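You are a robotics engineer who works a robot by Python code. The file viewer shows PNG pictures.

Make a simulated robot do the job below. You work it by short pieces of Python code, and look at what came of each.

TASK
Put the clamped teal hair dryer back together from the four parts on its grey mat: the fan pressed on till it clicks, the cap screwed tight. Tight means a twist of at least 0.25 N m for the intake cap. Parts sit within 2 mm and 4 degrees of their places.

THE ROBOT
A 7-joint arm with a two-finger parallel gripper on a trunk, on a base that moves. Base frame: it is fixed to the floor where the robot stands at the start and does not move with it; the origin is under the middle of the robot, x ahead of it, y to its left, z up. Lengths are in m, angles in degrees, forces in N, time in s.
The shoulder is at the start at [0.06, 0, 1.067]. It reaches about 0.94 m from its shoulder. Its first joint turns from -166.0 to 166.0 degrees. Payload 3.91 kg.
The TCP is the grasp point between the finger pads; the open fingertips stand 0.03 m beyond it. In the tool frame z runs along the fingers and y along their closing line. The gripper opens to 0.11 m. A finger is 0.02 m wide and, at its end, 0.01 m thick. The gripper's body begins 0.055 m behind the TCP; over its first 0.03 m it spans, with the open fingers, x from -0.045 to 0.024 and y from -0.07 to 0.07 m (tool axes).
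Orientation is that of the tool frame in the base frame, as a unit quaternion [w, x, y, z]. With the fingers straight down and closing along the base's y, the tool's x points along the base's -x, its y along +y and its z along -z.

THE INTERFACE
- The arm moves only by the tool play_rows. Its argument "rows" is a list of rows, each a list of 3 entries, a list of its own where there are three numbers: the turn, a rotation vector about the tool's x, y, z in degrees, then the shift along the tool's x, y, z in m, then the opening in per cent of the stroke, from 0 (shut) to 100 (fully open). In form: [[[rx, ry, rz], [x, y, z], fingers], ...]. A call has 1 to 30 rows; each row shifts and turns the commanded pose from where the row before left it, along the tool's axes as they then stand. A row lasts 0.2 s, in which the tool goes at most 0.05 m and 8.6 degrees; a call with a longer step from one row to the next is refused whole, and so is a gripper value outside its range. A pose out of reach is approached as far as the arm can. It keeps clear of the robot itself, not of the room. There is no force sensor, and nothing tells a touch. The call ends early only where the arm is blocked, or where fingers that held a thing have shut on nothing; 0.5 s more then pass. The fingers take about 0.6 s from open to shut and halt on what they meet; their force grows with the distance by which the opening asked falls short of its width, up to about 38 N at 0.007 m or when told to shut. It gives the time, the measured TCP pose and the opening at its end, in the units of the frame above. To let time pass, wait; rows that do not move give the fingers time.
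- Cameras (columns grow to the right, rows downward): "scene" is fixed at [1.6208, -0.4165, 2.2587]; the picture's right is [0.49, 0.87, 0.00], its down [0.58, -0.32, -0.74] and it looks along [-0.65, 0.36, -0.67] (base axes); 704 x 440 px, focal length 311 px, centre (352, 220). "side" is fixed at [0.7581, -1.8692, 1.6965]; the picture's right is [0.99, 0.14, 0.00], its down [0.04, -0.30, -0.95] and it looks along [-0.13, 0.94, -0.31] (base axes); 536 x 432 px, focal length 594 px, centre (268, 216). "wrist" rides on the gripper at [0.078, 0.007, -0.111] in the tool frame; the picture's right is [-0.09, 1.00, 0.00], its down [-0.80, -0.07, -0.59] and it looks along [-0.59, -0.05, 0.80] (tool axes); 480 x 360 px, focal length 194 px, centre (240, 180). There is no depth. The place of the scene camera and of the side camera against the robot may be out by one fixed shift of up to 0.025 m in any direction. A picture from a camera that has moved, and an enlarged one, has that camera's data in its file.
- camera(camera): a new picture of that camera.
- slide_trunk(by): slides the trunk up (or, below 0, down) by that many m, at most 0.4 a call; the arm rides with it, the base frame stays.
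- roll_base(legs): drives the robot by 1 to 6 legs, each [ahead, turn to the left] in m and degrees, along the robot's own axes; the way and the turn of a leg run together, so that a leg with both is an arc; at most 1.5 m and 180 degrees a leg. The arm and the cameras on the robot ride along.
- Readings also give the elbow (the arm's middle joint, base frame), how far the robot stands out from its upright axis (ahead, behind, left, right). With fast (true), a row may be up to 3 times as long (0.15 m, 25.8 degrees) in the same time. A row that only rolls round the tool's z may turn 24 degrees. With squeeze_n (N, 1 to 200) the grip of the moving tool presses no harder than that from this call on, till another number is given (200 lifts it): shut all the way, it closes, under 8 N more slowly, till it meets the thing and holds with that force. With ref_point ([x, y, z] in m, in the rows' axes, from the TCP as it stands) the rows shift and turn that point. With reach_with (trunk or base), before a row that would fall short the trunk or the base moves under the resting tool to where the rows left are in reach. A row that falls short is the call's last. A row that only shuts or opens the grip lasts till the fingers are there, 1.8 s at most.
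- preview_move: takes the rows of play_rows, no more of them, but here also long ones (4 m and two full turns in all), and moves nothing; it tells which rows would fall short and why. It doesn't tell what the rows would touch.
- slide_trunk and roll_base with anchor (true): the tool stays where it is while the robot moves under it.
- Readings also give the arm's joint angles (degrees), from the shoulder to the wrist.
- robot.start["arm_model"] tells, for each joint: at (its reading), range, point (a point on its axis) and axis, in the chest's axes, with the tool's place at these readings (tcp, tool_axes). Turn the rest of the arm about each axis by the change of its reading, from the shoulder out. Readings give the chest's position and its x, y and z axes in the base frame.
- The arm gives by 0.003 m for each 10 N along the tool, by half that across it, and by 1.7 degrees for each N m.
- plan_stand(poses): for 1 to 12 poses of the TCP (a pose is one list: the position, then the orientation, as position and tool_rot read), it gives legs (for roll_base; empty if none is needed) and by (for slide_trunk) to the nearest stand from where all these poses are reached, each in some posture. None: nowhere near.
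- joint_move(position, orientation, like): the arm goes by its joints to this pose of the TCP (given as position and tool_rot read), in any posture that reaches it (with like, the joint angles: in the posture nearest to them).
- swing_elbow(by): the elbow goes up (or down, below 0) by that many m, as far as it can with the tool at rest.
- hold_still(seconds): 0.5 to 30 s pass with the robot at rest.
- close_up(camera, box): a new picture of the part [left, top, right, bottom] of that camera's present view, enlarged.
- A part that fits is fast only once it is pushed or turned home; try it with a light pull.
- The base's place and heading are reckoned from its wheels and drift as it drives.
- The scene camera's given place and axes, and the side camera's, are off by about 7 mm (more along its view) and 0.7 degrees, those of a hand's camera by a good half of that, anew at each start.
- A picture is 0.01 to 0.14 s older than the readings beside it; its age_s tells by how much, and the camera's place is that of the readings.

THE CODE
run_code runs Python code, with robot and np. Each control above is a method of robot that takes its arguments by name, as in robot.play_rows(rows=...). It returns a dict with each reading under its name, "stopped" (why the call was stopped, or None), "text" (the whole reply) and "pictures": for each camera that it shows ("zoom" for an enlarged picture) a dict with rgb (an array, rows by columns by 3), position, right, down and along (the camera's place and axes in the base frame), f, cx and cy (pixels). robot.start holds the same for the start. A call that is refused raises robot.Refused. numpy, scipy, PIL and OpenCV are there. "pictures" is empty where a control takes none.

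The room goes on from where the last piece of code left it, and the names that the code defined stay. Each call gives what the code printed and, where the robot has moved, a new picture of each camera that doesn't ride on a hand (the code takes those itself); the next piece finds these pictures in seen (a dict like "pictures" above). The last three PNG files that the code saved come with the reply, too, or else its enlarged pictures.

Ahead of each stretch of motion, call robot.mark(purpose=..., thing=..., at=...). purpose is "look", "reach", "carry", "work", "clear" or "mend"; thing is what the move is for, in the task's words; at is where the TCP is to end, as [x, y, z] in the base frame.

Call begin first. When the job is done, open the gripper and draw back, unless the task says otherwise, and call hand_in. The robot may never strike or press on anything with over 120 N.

Request:
begin()

```text
The code runs in /workdir/runs/start0.
t: 0.0
position: [0.3423, -0.1786, 1.1213]
tool_rot: [0.0, -0.001, 1.0, 0.001]
width: 0.1103
joint angles: [25.7, -5.1, -6.3, 121.6, -0.6, 63.5, -31.6]
elbow: [0.0626, -0.0042, 1.4472]
trunk travel left (down, up): [-0.512, 0.098]
robot x, y, heading: [-0.0048, -0.0005, -0.0]
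stands out: [0.398, 0.25, 0.258, 0.258]
chest position: [-0.0015, 0.0011, 1.0665]
chest axes: [[1.0, 0.0, 0.0], [0.0, 1.0, 0.0], [0.0, 0.0, 1.0]]
at 0 s; pictures: scene, side
```

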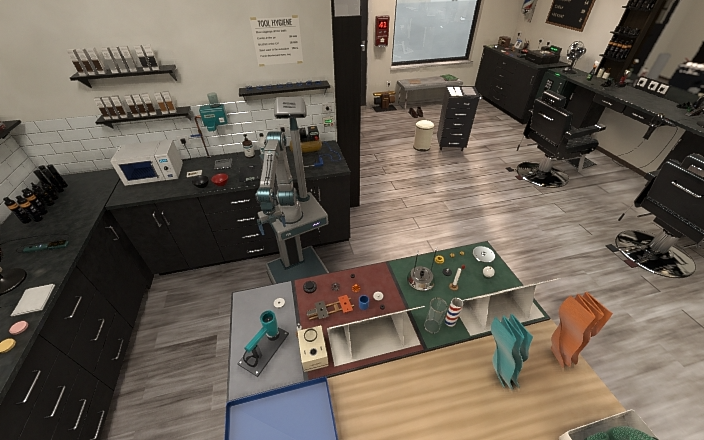

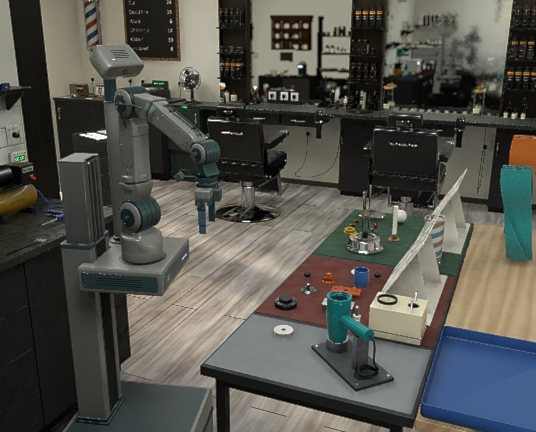

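```python
print(robot.start.keys())
print(robot.start['text'] if 'text' in robot.start else '')
print(robot.start['arm_model'])
for k,v in robot.start['pictures'].items(): print(k,{a:b for a,b in v.items() if a!='rgb'})
from PIL import Image
def save(p,name,scale=1):
    im=Image.fromarray(np.asarray(p['rgb']).astype(np.uint8))
    if scale!=1: im=im.resize((int(im.width*scale),int(im.height*scale)),Image.LANCZOS)
    im.save(name)
a=robot.close_up(camera='scene',box=[225,275,345,385])
print(a['text'])
A=a['pictures']['zoom']; save(A,'a.png')
b=robot.close_up(camera='side',box=[260,275,440,400])
B=b['pictures']['zoom']; save(B,'b.png')
c=robot.camera(camera='wrist'); C=c['pictures']['wrist']; save(C,'c.png',2)
print(A['rgb'].shape,B['rgb'].shape)
for v in (A,B,C): print({a:b for a,b in v.items() if a!='rgb'})
```

```text
dict_keys(['stopped', 'text', 't', 'position', 'tool_rot', 'width', 'joint angles', 'elbow', 'trunk travel left (down, up)', 'robot x, y, heading', 'stands out', 'chest position', 'chest axes', 'pictures', 'arm_model'])
t: 0.0
position: [0.3423, -0.1786, 1.1213]
tool_rot: [0.0, -0.001, 1.0, 0.001]
width: 0.1103
joint angles: [25.7, -5.1, -6.3, 121.6, -0.6, 63.5, -31.6]
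elbow: [0.0626, -0.0042, 1.4472]
trunk travel left (down, up): [-0.512, 0.098]
robot x, y, heading: [-0.0048, -0.0005, -0.0]
stands out: [0.398, 0.25, 0.258, 0.258]
chest position: [-0.0015, 0.0011, 1.0665]
chest axes: [[1.0, 0.0, 0.0], [0.0, 1.0, 0.0], [0.0, 0.0, 1.0]]
{'at': [25.67, -5.09, -6.27, 121.6, -0.62, 63.46, -31.63], 'range': [[-164.0, 164.0], [-84.0, 118.0], [-147.0, 147.0], [2.0, 147.0], [-164.0, 164.0], [-115.0, 115.0], [-172.0, 172.0]], 'point': [[0.06, 0.0, -0.1599], [0.06, 0.0, 0.0001], [0.0509, 0.0043, 0.1136], [0.0615, -0.0054, 0.3819], [0.161, -0.0671, 0.3657], [0.3423, -0.1788, 0.2593], [0.3423, -0.1788, 0.1893]], 'axis': [[0.0, 0.0, -1.0], [0.4331, 0.9013, 0.0], [-0.08, 0.0384, 0.9961], [0.5286, 0.8488, 0.0097], [0.7617, -0.4692, -0.4469], [0.5245, 0.8514, 0.0001], [0.0, 0.0001, -1.0]], 'slides': [False, False, False, False, False, False, False], 'tcp': [0.3423, -0.1788, 0.0543], 'tool_axes': [[-1.0, 0.0, 0.0], [0.0, 1.0, 0.0001], [0.0, 0.0001, -1.0]]}
scene {'position': array([ 1.6208, -0.4165,  2.2587]), 'right': array([0.4856, 0.8742, 0.    ]), 'down': array([ 0.5833, -0.324 , -0.7448]), 'along': array([-0.6511,  0.3617, -0.6672]), 'f': 310.7, 'cx': 352.0, 'cy': 220.0, 'age_s': 0.046}
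wrist {'position': array([ 0.2666, -0.1721,  1.2342]), 'right': array([8.770e-02, 9.961e-01, 1.000e-04]), 'down': array([ 0.8016, -0.0707,  0.5937]), 'along': array([ 0.5914, -0.0519, -0.8047]), 'f': 193.8, 'cx': 240.0, 'cy': 180.0, 'age_s': 0.05}
side {'position': array([ 0.7581, -1.8692,  1.6965]), 'right': array([0.9908, 0.1355, 0.    ]), 'down': array([ 0.0416, -0.3038, -0.9518]), 'along': array([-0.129 ,  0.943 , -0.3067]), 'f': 593.5, 'cx': 268.0, 'cy': 216.0, 'age_s': 0.023}
4.00 times; it has an f, cx and cy of its own
(440, 704, 3) (432, 536, 3)
{'position': array([ 1.6208, -0.4165,  2.2587]), 'right': array([0.4856, 0.8742, 0.    ]), 'down': array([ 0.5833, -0.324 , -0.7448]), 'along': array([-0.6511,  0.3617, -0.6672]), 'f': 1242.9, 'cx': 620.0, 'cy': -220.0, 'age_s': 0.046}
{'position': array([ 0.7581, -1.8692,  1.6965]), 'right': array([0.9908, 0.1355, 0.    ]), 'down': array([ 0.0416, -0.3038, -0.9518]), 'along': array([-0.129 ,  0.943 , -0.3067]), 'f': 1767.2, 'cx': 23.8, 'cy': -145.8, 'age_s': 0.023}
{'position': array([ 0.2666, -0.1721,  1.2342]), 'right': array([8.770e-02, 9.961e-01, 1.000e-04]), 'down': array([ 0.8016, -0.0707,  0.5937]), 'along': array([ 0.5914, -0.0519, -0.8047]), 'f': 193.8, 'cx': 240.0, 'cy': 180.0, 'age_s': 0.05}
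at 0 s; pictures: a.png, b.png, c.png
```

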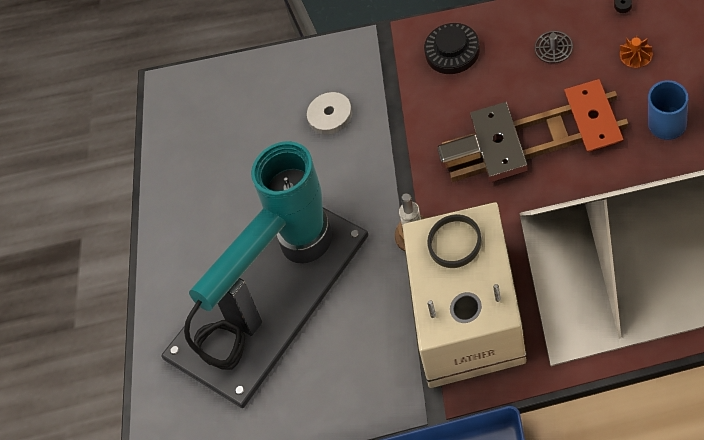

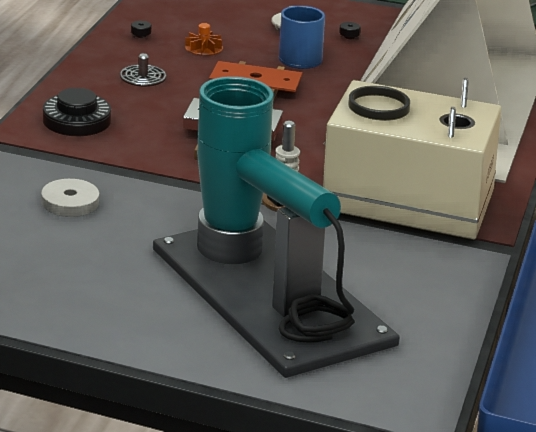

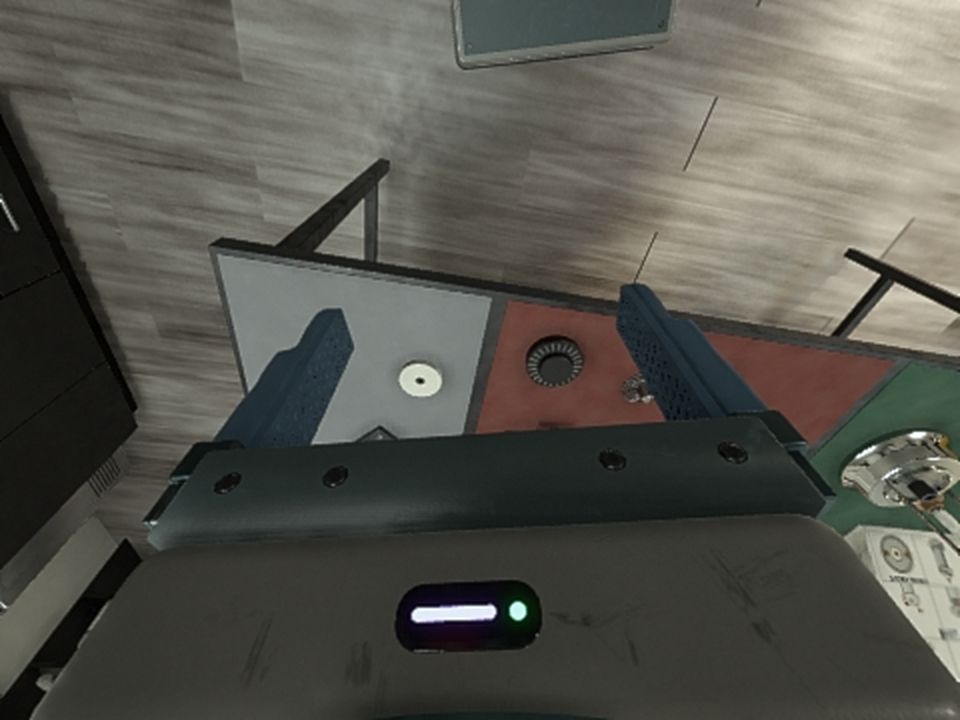

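```python
def zoom(cam,box,name,scale=1):
    p=robot.close_up(camera=cam,box=box)['pictures']['zoom']; save(p,name,scale); return p
A2=zoom('scene',[290,262,410,337],'a.png',1.6)
A3=zoom('scene',[380,230,560,350],'b.png',1.6)
B2=zoom('side',[265,255,385,345],'c.png',2)
```

```text
at 0 s; pictures: a.png, b.png, c.png
```

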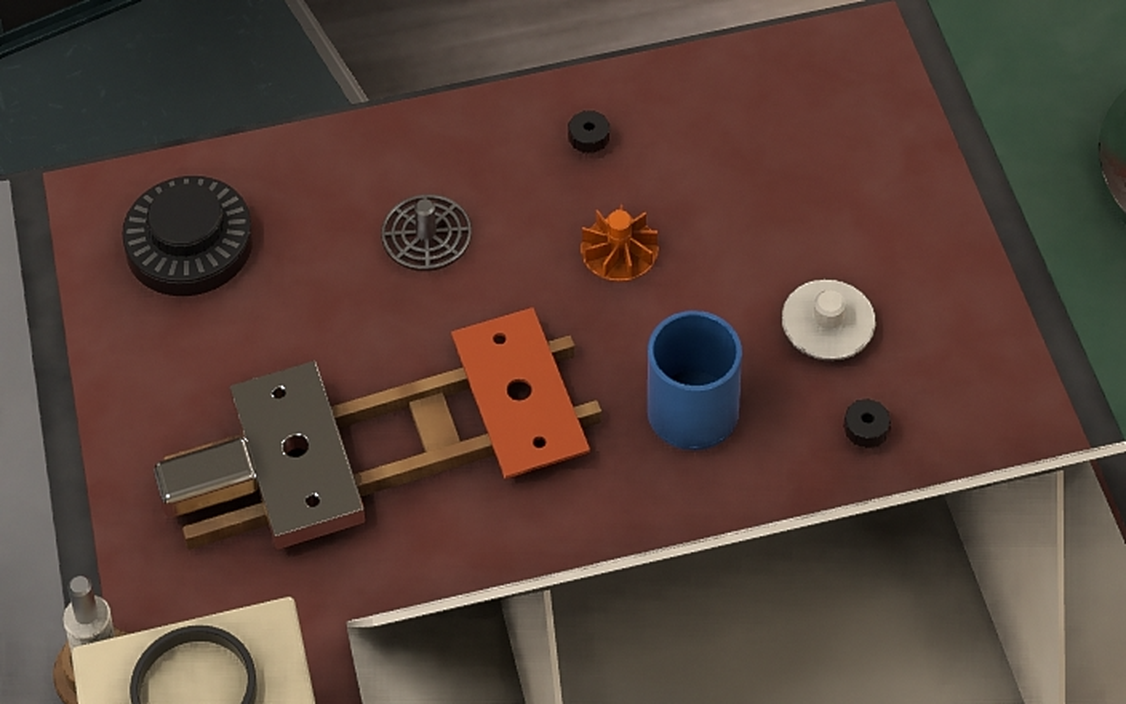

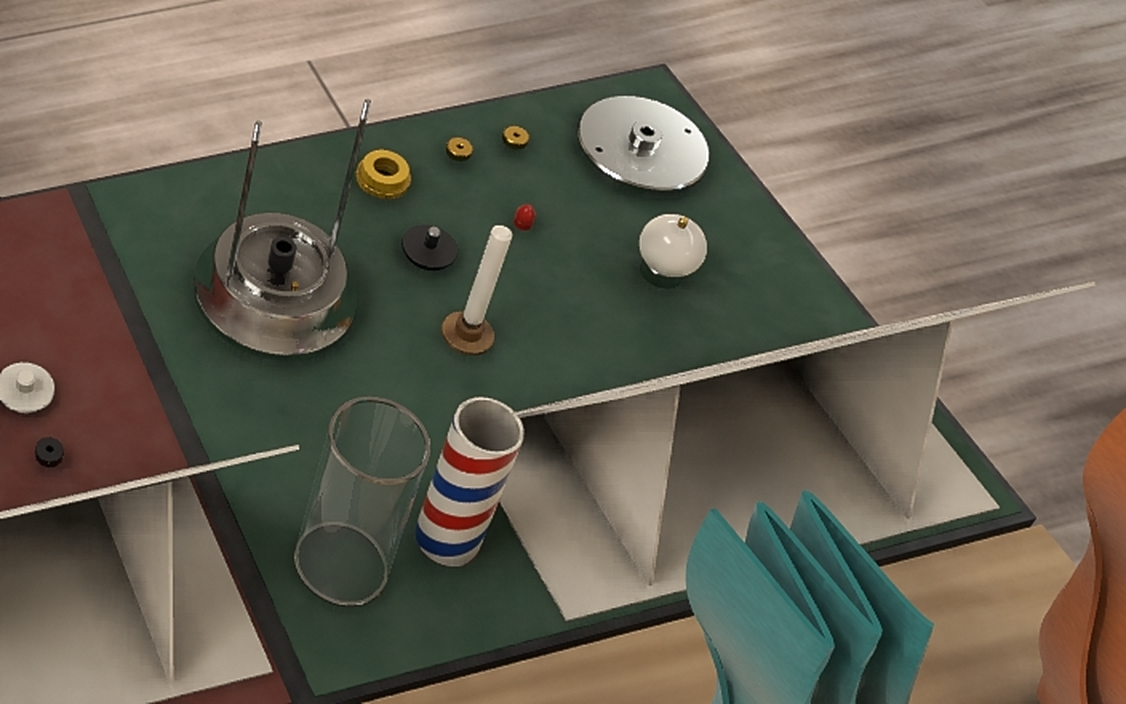

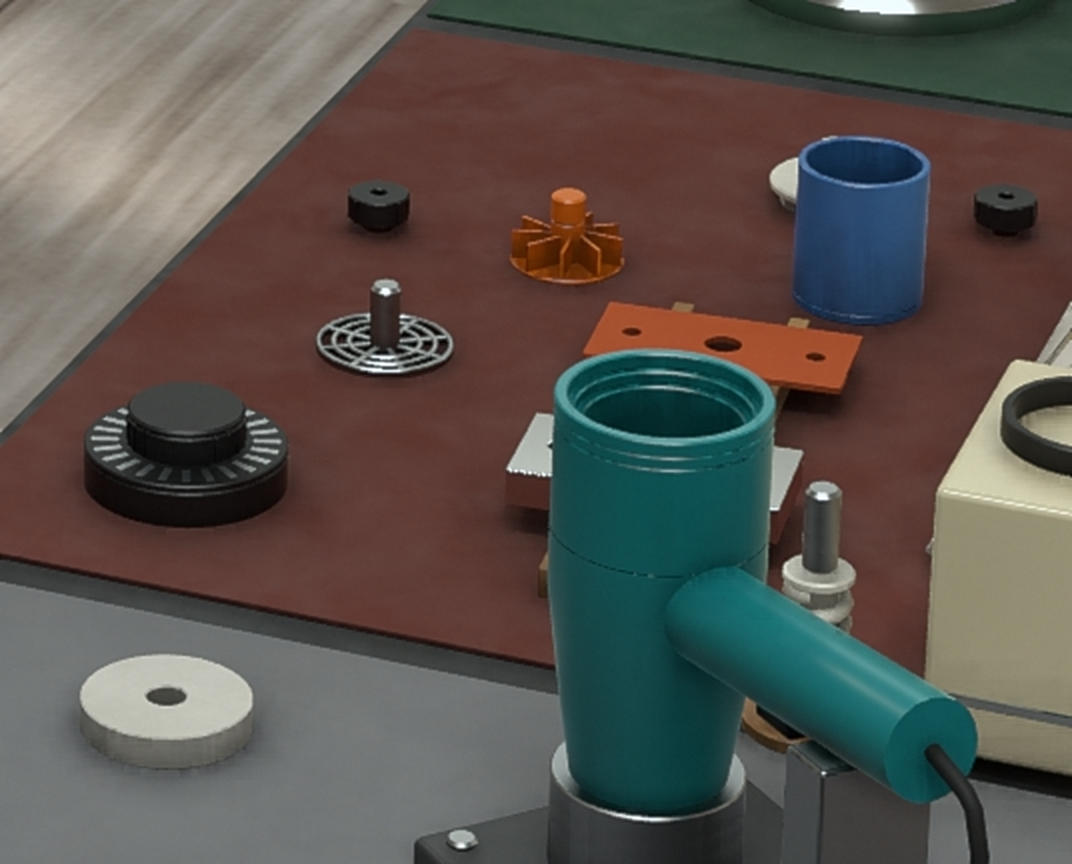

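```python
S1=zoom('scene',[238,290,312,355],'a.png',1.6)
D1=zoom('side',[305,280,395,352],'b.png',2)
D2=zoom('side',[260,262,350,340],'c.png',2)
for v in (S1,D1,D2): print({a:b for a,b in v.items() if a!='rgb'})
```

```text
{'position': array([ 1.6208, -0.4165,  2.2587]), 'right': array([0.4856, 0.8742, 0.    ]), 'down': array([ 0.5833, -0.324 , -0.7448]), 'along': array([-0.6511,  0.3617, -0.6672]), 'f': 2103.4, 'cx': 873.2, 'cy': -473.8, 'age_s': 0.046}
{'position': array([ 0.7581, -1.8692,  1.6965]), 'right': array([0.9908, 0.1355, 0.    ]), 'down': array([ 0.0416, -0.3038, -0.9518]), 'along': array([-0.129 ,  0.943 , -0.3067]), 'f': 3534.4, 'cx': -220.4, 'cy': -379.6, 'age_s': 0.023}
{'position': array([ 0.7581, -1.8692,  1.6965]), 'right': array([0.9908, 0.1355, 0.    ]), 'down': array([ 0.0416, -0.3038, -0.9518]), 'along': array([-0.129 ,  0.943 , -0.3067]), 'f': 3286.8, 'cx': 63.1, 'cy': -254.8, 'age_s': 0.023}
at 0 s; pictures: a.png, b.png, c.png
```

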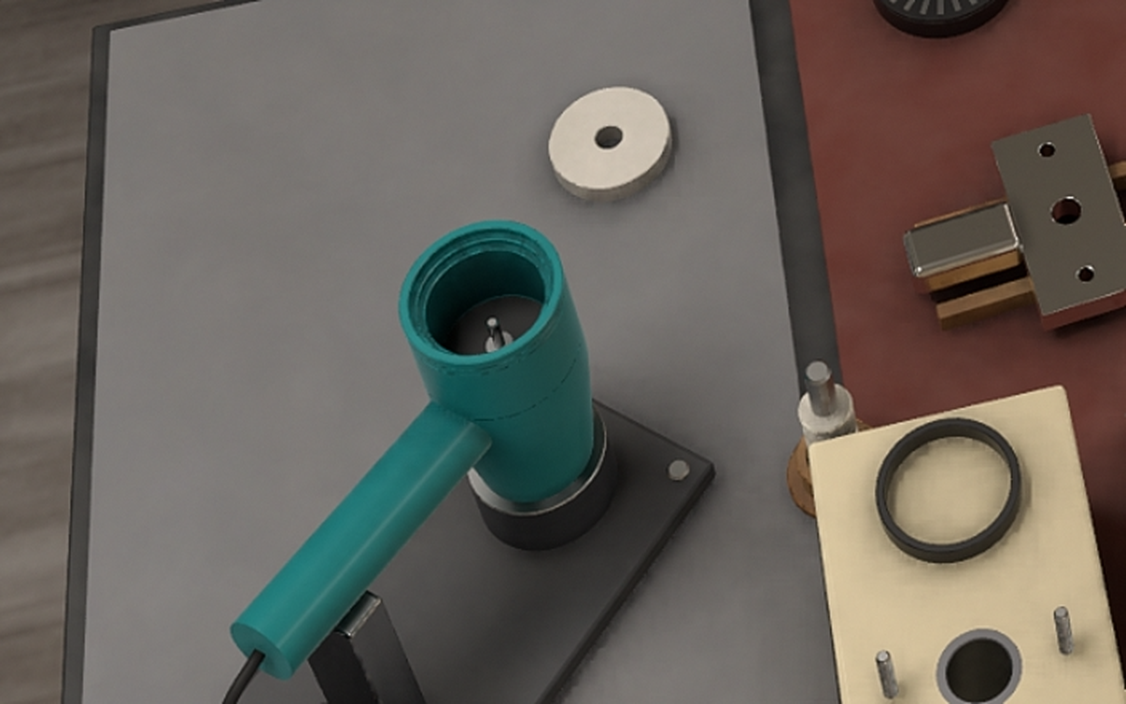

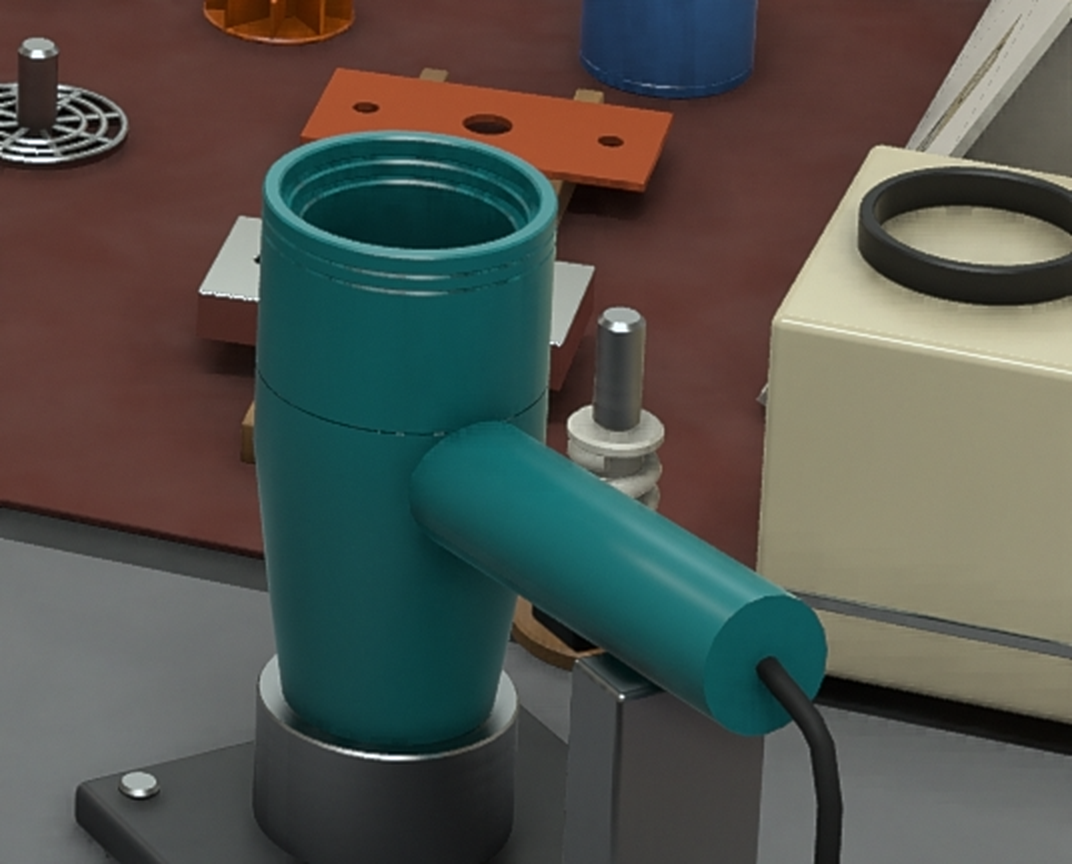

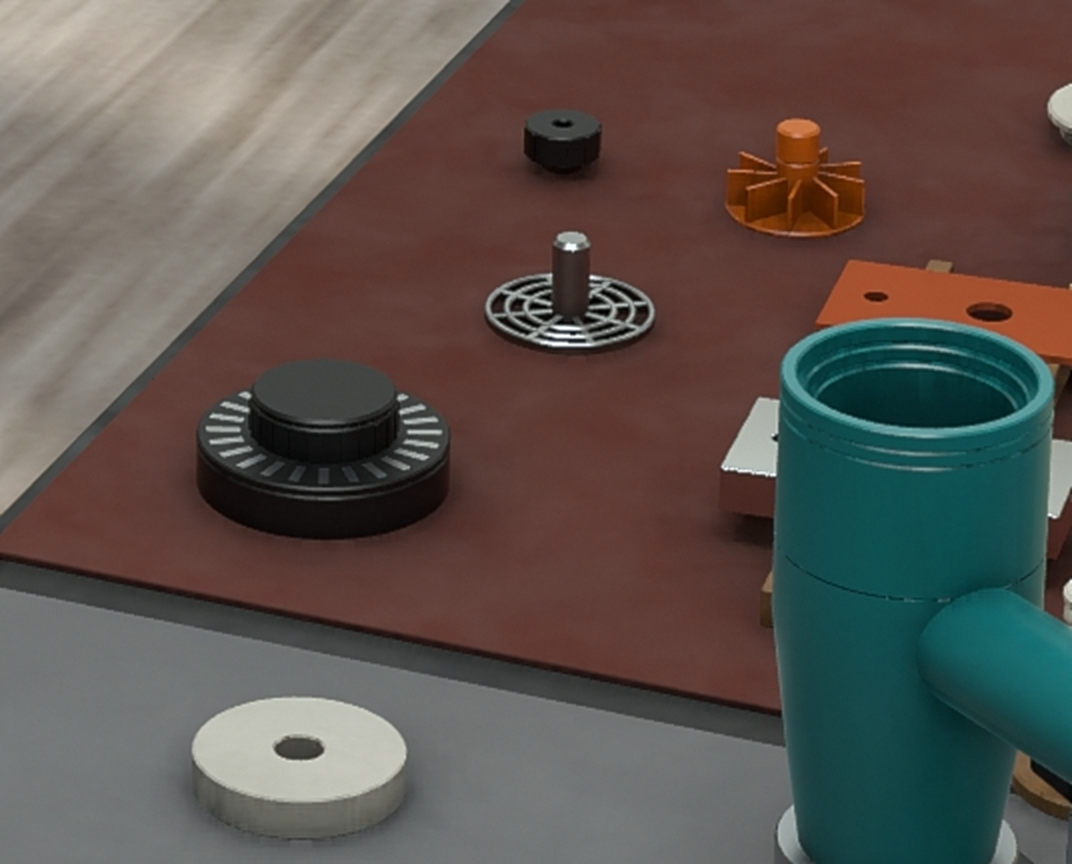

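```python
def ray(p,u,v):
    d=np.array(p['along'])+np.array(p['right'])*(u-p['cx'])/p['f']+np.array(p['down'])*(v-p['cy'])/p['f']
    return np.array(p['position'],float), d/np.linalg.norm(d)
def proj(p,X):
    d=np.asarray(X,float)-p['position']
    z=d@p['along']
    return np.stack([p['cx']+p['f']*(d@p['right'])/z, p['cy']+p['f']*(d@p['down'])/z],-1)
def tri(*obs):
    M=np.zeros((3,3));b=np.zeros(3);R=[ray(*o) for o in obs]
    for o,d in R:
        P=np.eye(3)-np.outer(d,d);M+=P;b+=P@o
    X=np.linalg.solve(M,b)
    return X,[float(np.linalg.norm(np.cross(X-o,d))) for o,d in R]
def onz(p,u,v,z):
    o,d=ray(p,u,v);return o+d*(z-o[2])/d[2]
np.set_printoptions(precision=4,suppress=True)
pts={
'filter':((S1,609/1.6,137/1.6),(D2,299/2,747/2)),
'rim':((S1,481/1.6,293/1.6),(D1,410/2,194/2)),
'captop':((A2,186/1.6,213/1.6),(D2,324/2,390/2)),
'pegtop':((A2,425/1.6,206/1.6),(D2,571/2,238/2)),
'fantop':((A2,619/1.6,218/1.6),(D2,798/2,126/2)),
'nut':((A2,589/1.6,126/1.6),(D2,563/2,123/2)),
'grillebase':((A2,427/1.6,232/1.6),(D2,570/2,310/2)),
'orangehole':((A2,519/1.6,390/1.6),(D2,989/2,312/2)),
}
for k,v in pts.items(): print(k,*tri(*v))
print('wrist filter',tri(*pts['filter'],(C,420/2,381/2)))
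print(proj(C,tri(*pts['filter'])[0])*2, proj(C,tri(*pts['captop'])[0])*2)
G1=zoom('side',[165,165,255,245],'a.png',2)
G2=zoom('scene',[235,180,315,245],'b.png',1.6)
W1=zoom('wrist',[180,135,340,255],'c.png',2)
for v in (G1,G2,W1): print({a:b for a,b in v.items() if a!='rgb'})
```

```text
filter [ 0.5978 -0.2962  0.8242] [0.010317896917018258, 0.010317896917018248]
rim [ 0.7591 -0.382   0.9856] [0.009636008445988643, 0.009636008445988567]
captop [ 0.5834 -0.1108  0.8416] [0.009104820639061097, 0.00910482063906102]
pegtop [0.6467 0.016  0.8384] [0.008110495279062054, 0.008110495279062222]
fantop [0.7128 0.1116 0.8402] [0.006960582442081935, 0.00696058244208207]
nut [0.6351 0.1345 0.8266] [0.007240974276786041, 0.0072409742767862795]
grillebase [0.6471 0.0161 0.8135] [0.008379074549562156, 0.008379074549562297]
orangehole [0.7773 0.0096 0.8245] [0.008074053581440201, 0.008074053581440081]
wrist filter (array([ 0.5974, -0.2903,  0.8212]), [0.01186679512768393, 0.010362744062339585, 0.006101115175972983])
[411.0643 382.4456] [548.8341 372.7564]
{'position': array([ 0.7581, -1.8692,  1.6965]), 'right': array([0.9908, 0.1355, 0.    ]), 'down': array([ 0.0416, -0.3038, -0.9518]), 'along': array([-0.129 ,  0.943 , -0.3067]), 'f': 3204.7, 'cx': 581.2, 'cy': 275.4, 'age_s': 0.023}
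{'position': array([ 1.6208, -0.4165,  2.2587]), 'right': array([0.4856, 0.8742, 0.    ]), 'down': array([ 0.5833, -0.324 , -0.7448]), 'along': array([-0.6511,  0.3617, -0.6672]), 'f': 2103.4, 'cx': 873.2, 'cy': 270.8, 'age_s': 0.046}
{'position': array([ 0.2666, -0.1721,  1.2342]), 'right': array([0.0877, 0.9961, 0.0001]), 'down': array([ 0.8016, -0.0707,  0.5937]), 'along': array([ 0.5914, -0.0519, -0.8047]), 'f': 581.5, 'cx': 180.0, 'cy': 135.0, 'age_s': 0.05}
at 0 s; pictures: a.png, b.png, c.png
```

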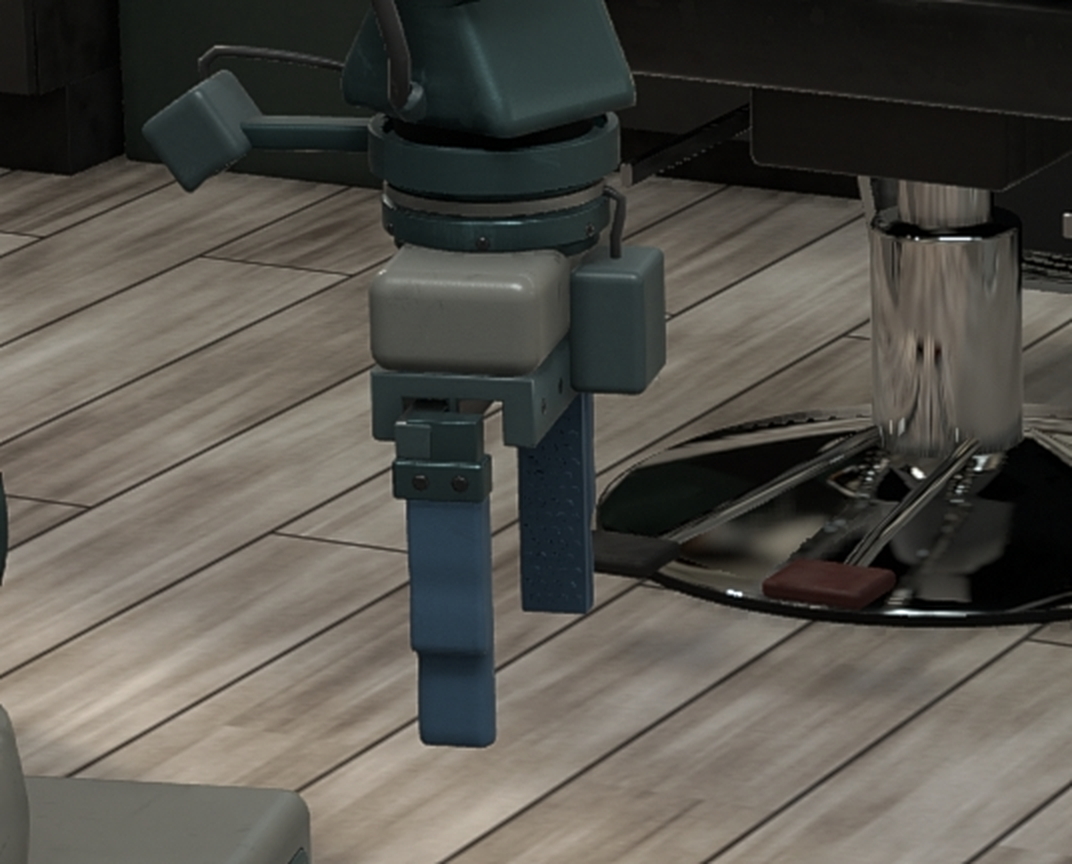

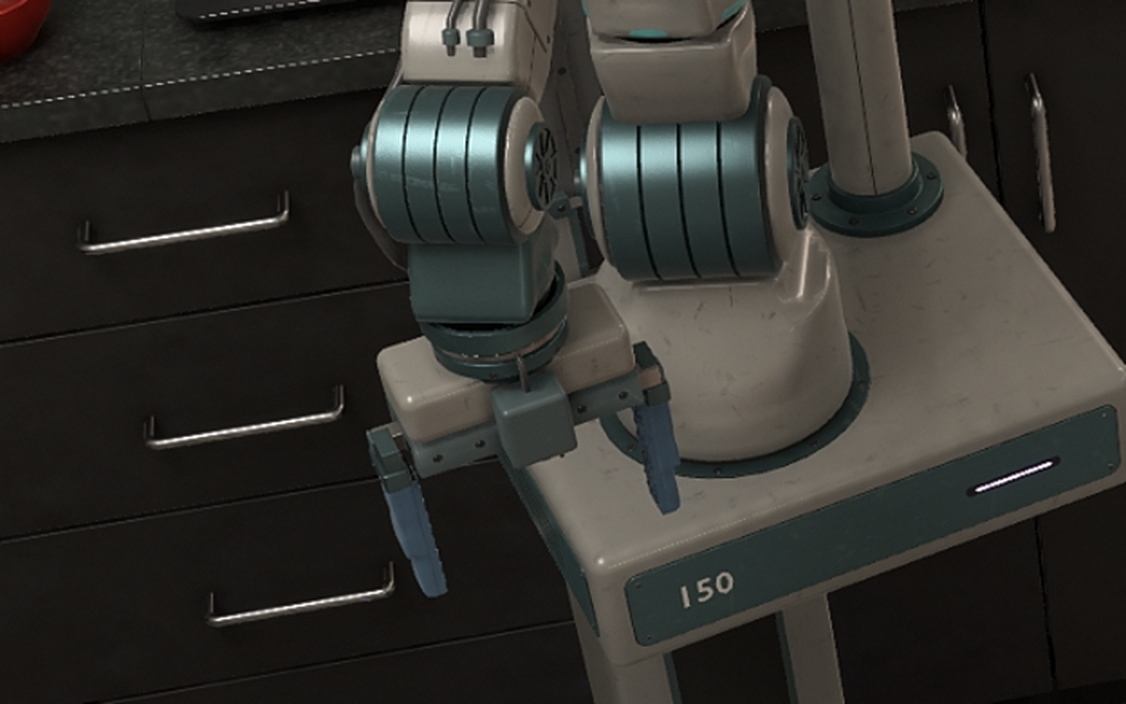

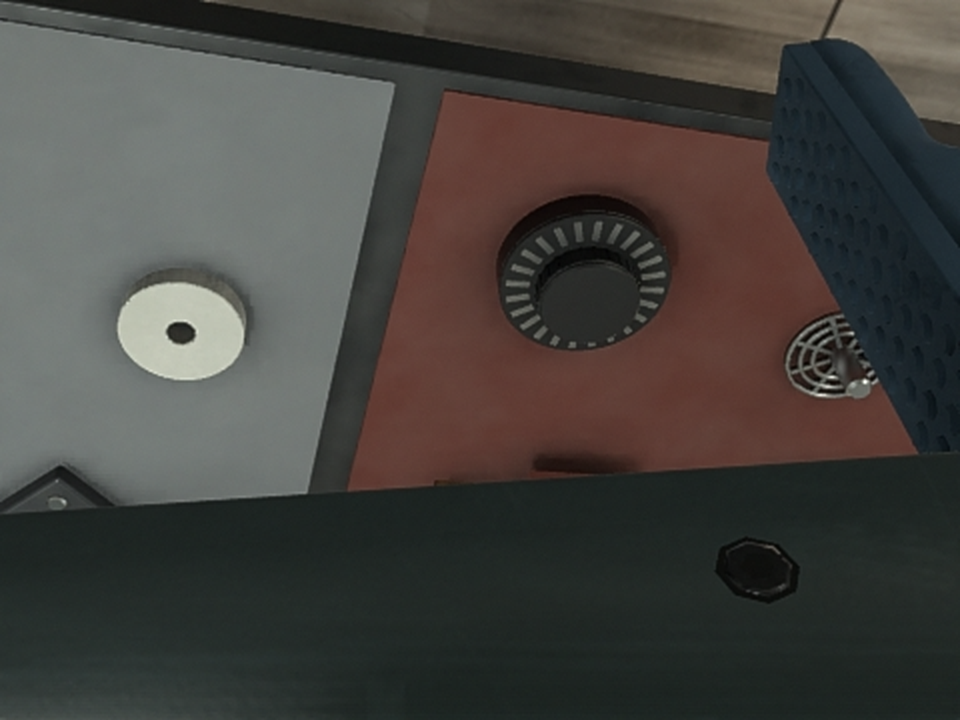

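```python
print({k:robot.start[k] for k in ['position','tool_rot','width','joint angles']})
F1=zoom('wrist',[120,145,200,205],'a.png',2)
F2=zoom('wrist',[290,135,370,195],'b.png',2)
W2=zoom('wrist',[95,100,175,160],'c.png',2)
q=[0,0,1,0]
print(robot.plan_stand(poses=[[0.759,-0.382,1.10]+q,[0.759,-0.382,0.98]+q,[0.713,0.112,0.85]+q,[0.583,-0.11,0.85]+q,[0.598,-0.296,0.84]+q])['text'])
P0=robot.start['pictures']
print(onz(C,219/2,252/2,0.81),onz(W1,394/2,84/2,0.81),onz(W1,400/2,50/2,0.81))
print(tri((P0['side'],160,295),(G2,600/1.6,665/1.6)))
```

```text
{'position': [0.3423, -0.1786, 1.1213], 'tool_rot': [0.0, -0.001, 1.0, 0.001], 'width': 0.1103, 'joint angles': [25.7, -5.1, -6.3, 121.6, -0.6, 63.5, -31.6]}
legs: [[0.0, -33.7], [0.2704, 0.0], [0.0, 33.7]]
by: 0.0
[ 0.4017 -0.4795  0.81  ] [ 0.4862 -0.1775  0.81  ] [ 0.4714 -0.1741  0.81  ]
(array([ 0.1715, -0.1524,  0.8402]), [0.011379047593517237, 0.011379047593517115])
at 0 s; pictures: scene, side, a.png, b.png, c.png
```

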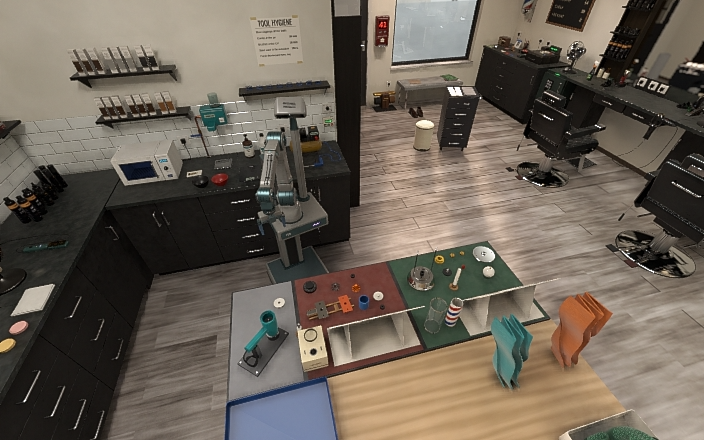

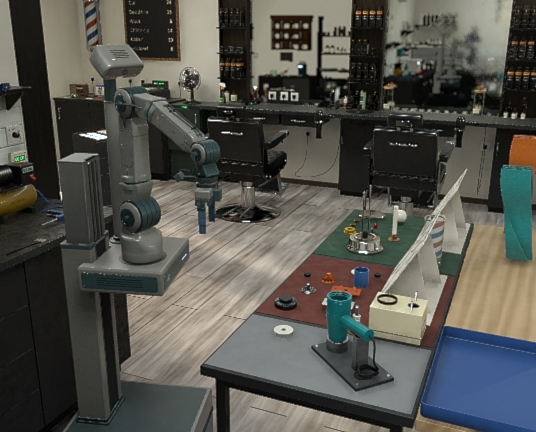

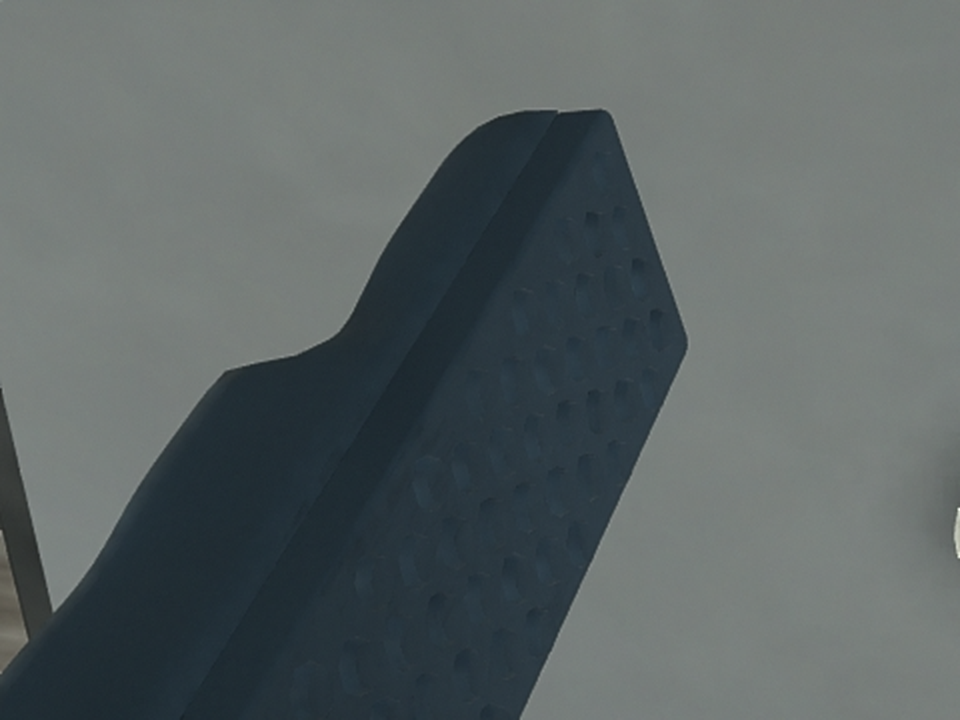

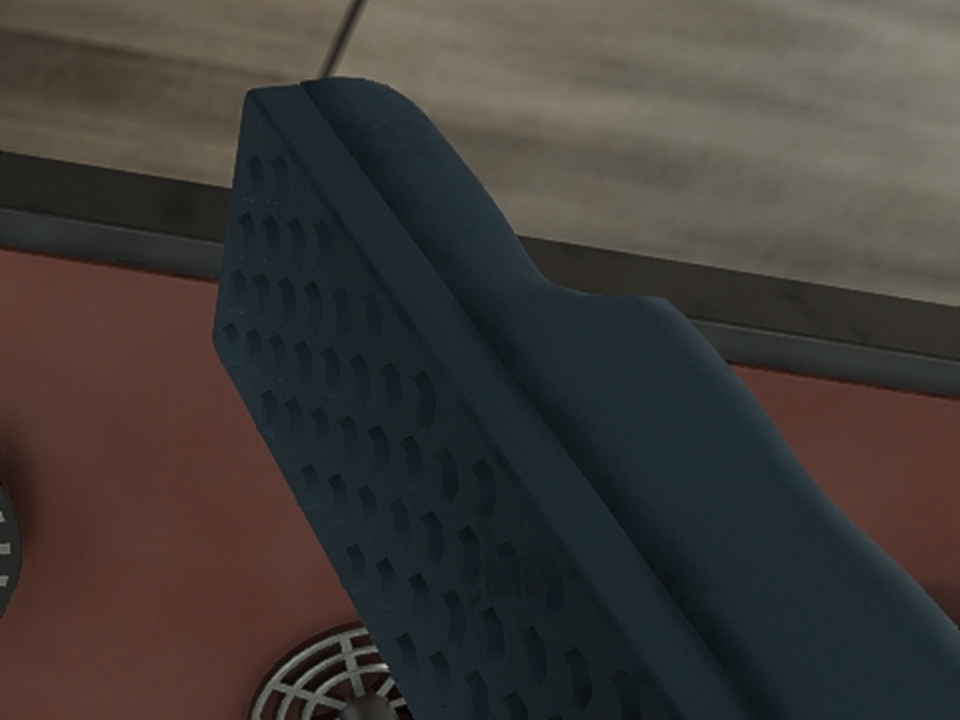

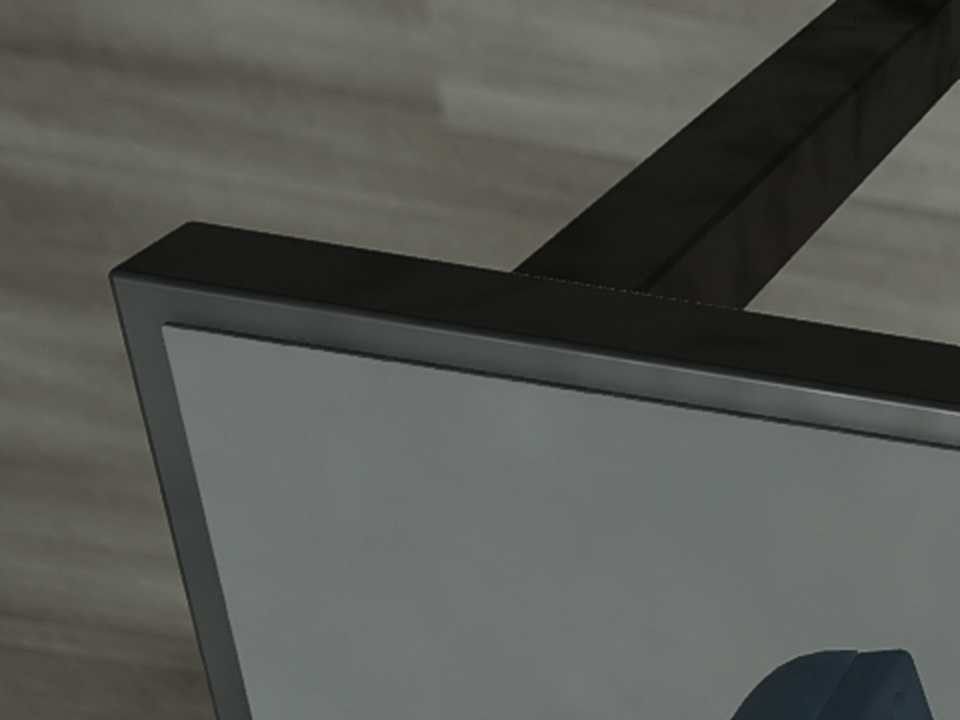

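```python
from scipy.spatial.transform import Rotation as Rot
from scipy.optimize import least_squares
import cv2
def q2R(q): return Rot.from_quat([q[1],q[2],q[3],q[0]]).as_matrix()
def R2q(R):
    q=Rot.from_matrix(R).as_quat(); return [q[3],q[0],q[1],q[2]]
RD=np.diag([-1.,1,-1])
def Ryaw(y): return Rot.from_euler('z',y,degrees=True).as_matrix()@RD
def camR(p):
    M=np.stack([p['right'],p['down'],p['along']],1); U,_,V=np.linalg.svd(M); return U@V
p0=np.array(robot.start['position']); R0=q2R(robot.start['tool_rot'])
print('mount',R0.T@(C['position']-p0), R0.T@camR(C))
w=0.1103
for nm,p,uv,t in [('Ln',F1,(608,109),(0.01,-w/2,.03)),('Lf',F1,(689,345),(-0.01,-w/2,.03)),('Rn',F2,(246,89),(0.01,w/2,.03)),('Rf',F2,(212,342),(-0.01,w/2,.03)),
  ('s1',G1,(523,611),(0.01,w/2,.03)),('s2',G1,(587,613),(-0.01,w/2,.03))]:
    print(nm,uv,proj(p,p0+R0@np.array(t))*2)
print(proj(G2,p0+R0@np.array([-.01,-w/2-.005,.03]))*1.6,proj(G2,p0+R0@np.array([-.01,w/2+.005,.03]))*1.6)
AM=robot.start['arm_model']
def fk(q):
    R=np.eye(3);t=np.zeros(3)
    for i in range(7):
        a=np.array(AM['axis'][i]);a=a/np.linalg.norm(a);pt=np.array(AM['point'][i])
        Ri=Rot.from_rotvec(a*np.radians(q[i]-AM['at'][i])).as_matrix()
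        t=t+R@(pt-Ri@pt);R=R@Ri
    return R@np.array(AM['tcp'])+t, R@np.array(AM['tool_axes']).T
def ik(p,R,base,q0):
    Rb=Rot.from_euler('z',base[2],degrees=True).as_matrix();c=np.array([base[0],base[1],1.0665])
    pl=Rb.T@(np.array(p)-c);Rl=Rb.T@R
    def f(q):
        a,B=fk(q);return np.r_[(a-pl)*1000,Rot.from_matrix(B.T@Rl).as_rotvec()*300,(q-q0)*0.002]
    rg=np.array(AM['range']);s=least_squares(f,q0,bounds=(rg[:,0],rg[:,1]));return s.x.round(0),np.linalg.norm(s.fun[:6]).round(2)
for base in [(0.178,-0.024,-15),(0.197,-0.028,-16)]:
  for p in [[0.759,-0.382,1.10],[0.759,-0.382,0.98],[0.713,0.112,0.85],[0.583,-0.11,0.85],[0.598,-0.296,0.84]]:
    print(base,p,ik(p,RD,base,np.array(AM['at'])))
```

```text
mount [ 0.0757  0.0069 -0.1129] [[-0.0897 -0.8014 -0.5913]
 [ 0.996  -0.0711 -0.0547]
 [ 0.0018 -0.5938  0.8046]]
Ln (608, 109) [617.0562   8.6797]
Lf (689, 345) [699.3218 258.0601]
Rn (246, 89) [234.6347  -8.4422]
Rf (212, 342) [199.6792 260.117 ]
s1 (523, 611) [532.4759 645.3563]
s2 (587, 613) [599.0493 648.2725]
[468.6913 578.6662] [698.7048 497.7527]
(0.178, -0.024, -15) [0.759, -0.382, 1.1] (array([ 18.,  40.,  -1.,  60.,   0.,  79., -33.]), np.float64(0.0))
(0.178, -0.024, -15) [0.759, -0.382, 0.98] (array([ 18.,  45.,  -0.,  72.,   0.,  63., -33.]), np.float64(0.0))
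(0.178, -0.024, -15) [0.713, 0.112, 0.85] (array([-34.,  41.,  -2., 106.,   3.,  33.,  15.]), np.float64(0.0))
(0.178, -0.024, -15) [0.583, -0.11, 0.85] (array([ -5.,  29.,  -2., 134.,   3.,  17., -14.]), np.float64(0.0))
(0.178, -0.024, -15) [0.598, -0.296, 0.84] (array([ 21.,  37.,   1., 117.,  -1.,  25., -34.]), np.float64(0.0))
(0.197, -0.028, -16) [0.759, -0.382, 1.1] (array([ 18.,  37.,  -0.,  67.,   0.,  77., -34.]), np.float64(0.0))
(0.197, -0.028, -16) [0.759, -0.382, 0.98] (array([ 18.,  42.,   0.,  77.,  -0.,  61., -34.]), np.float64(0.0))
(0.197, -0.028, -16) [0.713, 0.112, 0.85] (array([-37.,  40.,  -2., 109.,   3.,  31.,  16.]), np.float64(0.0))
(0.197, -0.028, -16) [0.583, -0.11, 0.85] (array([ -6.,  28.,  -2., 138.,   3.,  14., -14.]), np.float64(0.0))
(0.197, -0.028, -16) [0.598, -0.296, 0.84] (array([ 21.,  36.,   1., 121.,  -1.,  23., -35.]), np.float64(0.0))
at 0 s; pictures: none, as the robot has not moved
```

```python
robot.mark(purpose='reach',thing='fan',at=[0.713,0.112,0.86])
r=robot.roll_base(legs=[[0.185,-15]])
print(r['text'])
print(r['pictures'].keys())
st1=r
C1=robot.camera(camera='wrist')['pictures']['wrist'];save(C1,'a.png',2)
```

```text
t: 1.8
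position: [0.4679, -0.2834, 1.1216]
tool_rot: [0.0, 0.128, 0.992, -0.001]
width: 0.1103
joint angles: [25.7, -5.1, -6.3, 121.5, -0.6, 63.5, -31.7]
elbow: [0.2402, -0.0448, 1.4483]
trunk travel left (down, up): [-0.512, 0.098]
robot x, y, heading: [0.1823, -0.021, -14.7]
stands out: [0.398, 0.258, 0.258, 0.258]
chest position: [0.1831, -0.0229, 1.0667]
chest axes: [[0.9671, -0.2543, -0.0004], [0.2543, 0.9671, 0.0], [0.0004, -0.0001, 1.0]]
dict_keys([])
at 2 s; pictures: scene, side, a.png
```

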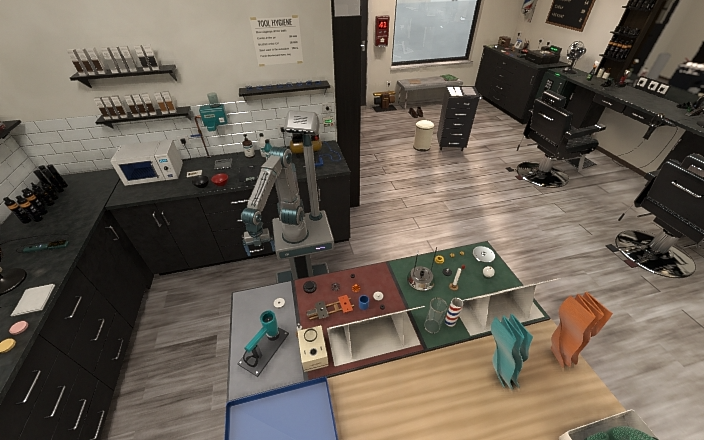

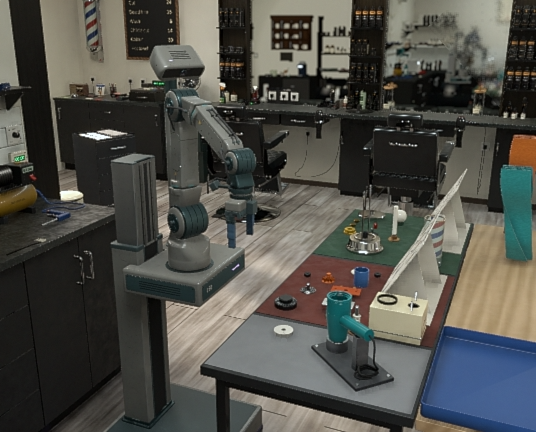

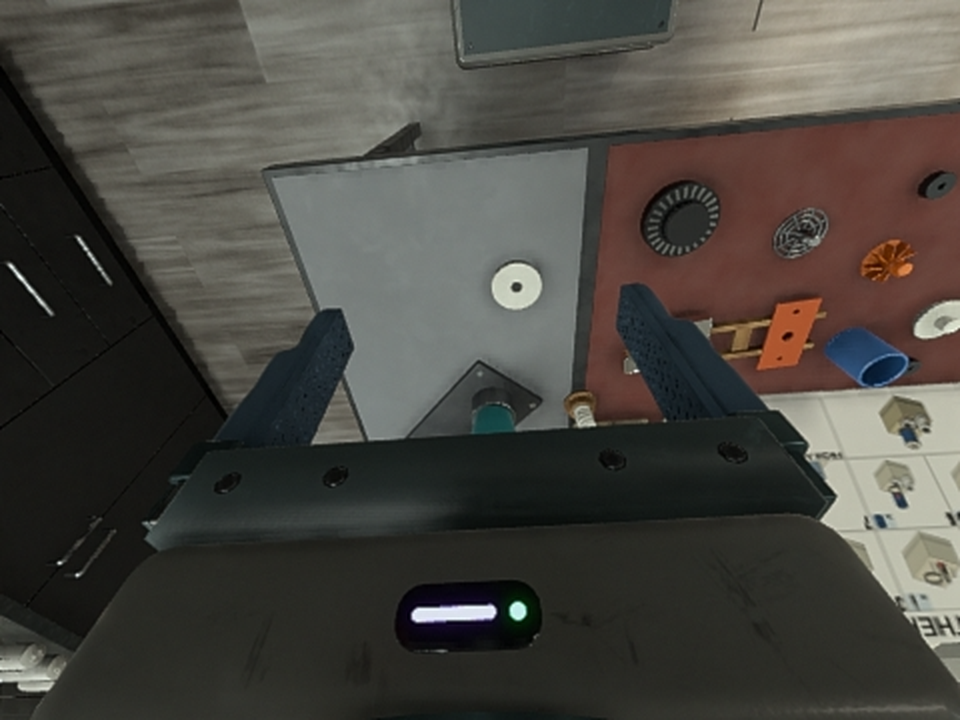

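```python
Wa=zoom('wrist',[215,125,335,215],'a.png',2)
Wb=zoom('wrist',[360,75,480,165],'b.png',2)
Wc=zoom('wrist',[270,55,390,145],'c.png',2)
```

```text
at 2 s; pictures: a.png, b.png, c.png
```

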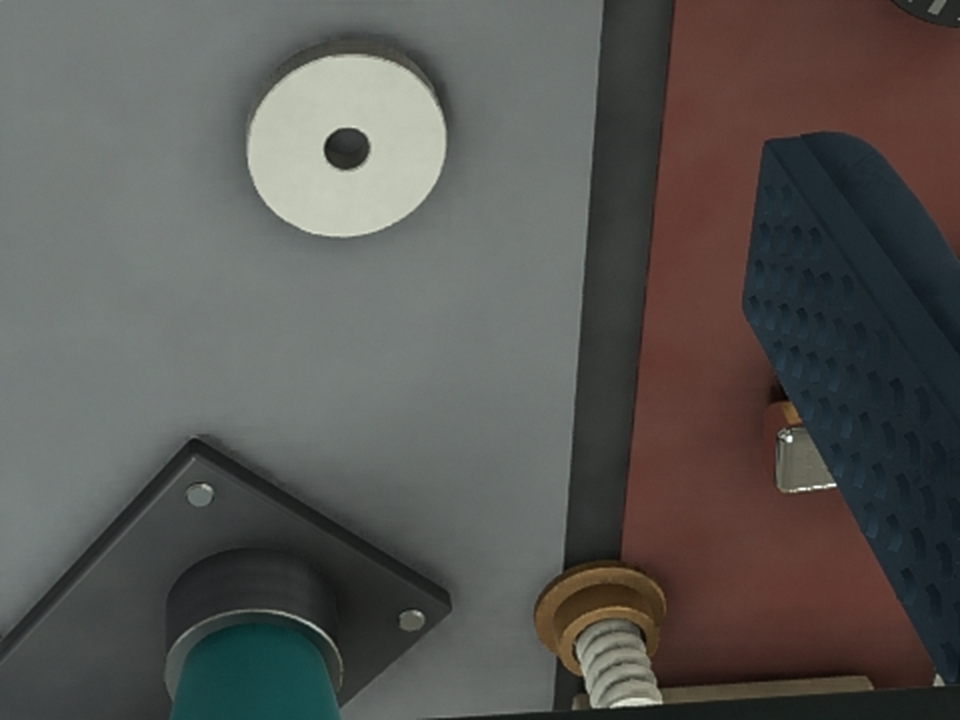

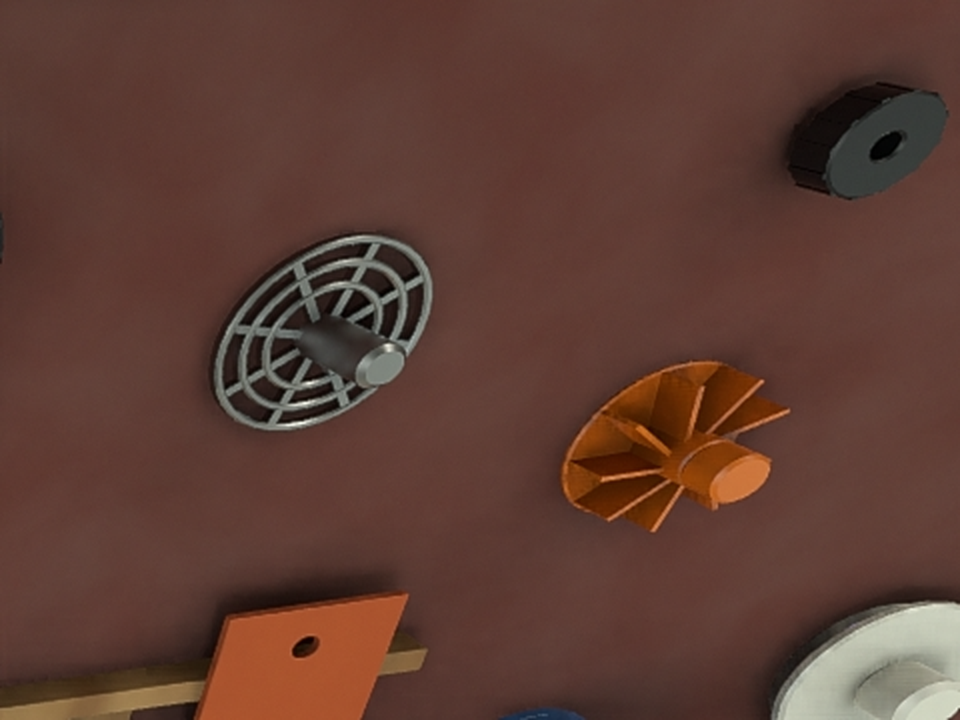

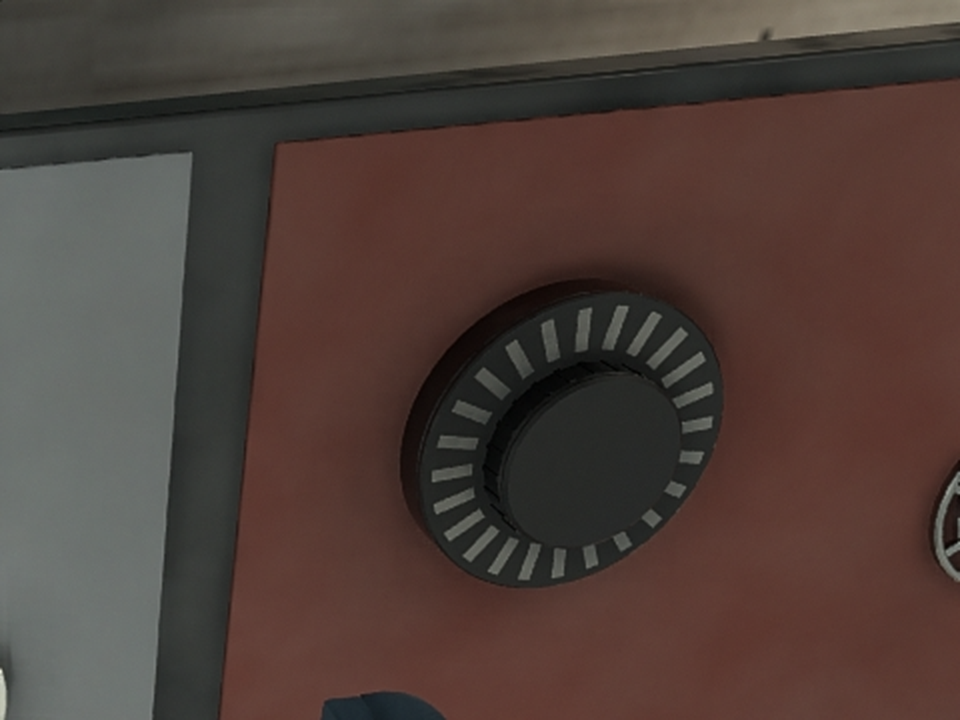

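```python
def zat(cam,X,name,scale=None,k=6):
    base={'scene':(704,440),'side':(536,432),'wrist':(480,360)}[cam]
    p=P0[cam] if cam!='wrist' else robot.camera(camera='wrist')['pictures']['wrist']
    u,v=proj(p,X);w,h=base[0]/k,base[1]/k
    l=int(round(min(max(u-w/2,0),base[0]-w)));t=int(round(min(max(v-h/2,0),base[1]-h)))
    return zoom(cam,[l,t,l+int(w),t+int(h)],name,scale or (1.6 if cam=='scene' else 2))
Wd=zoom('wrist',[300,185,480,320],'a.png',2)
G3=zat('side',st1['position'],'b.png')
G4=zat('scene',st1['position'],'c.png')
```

```text
at 2 s; pictures: a.png, b.png, c.png
```

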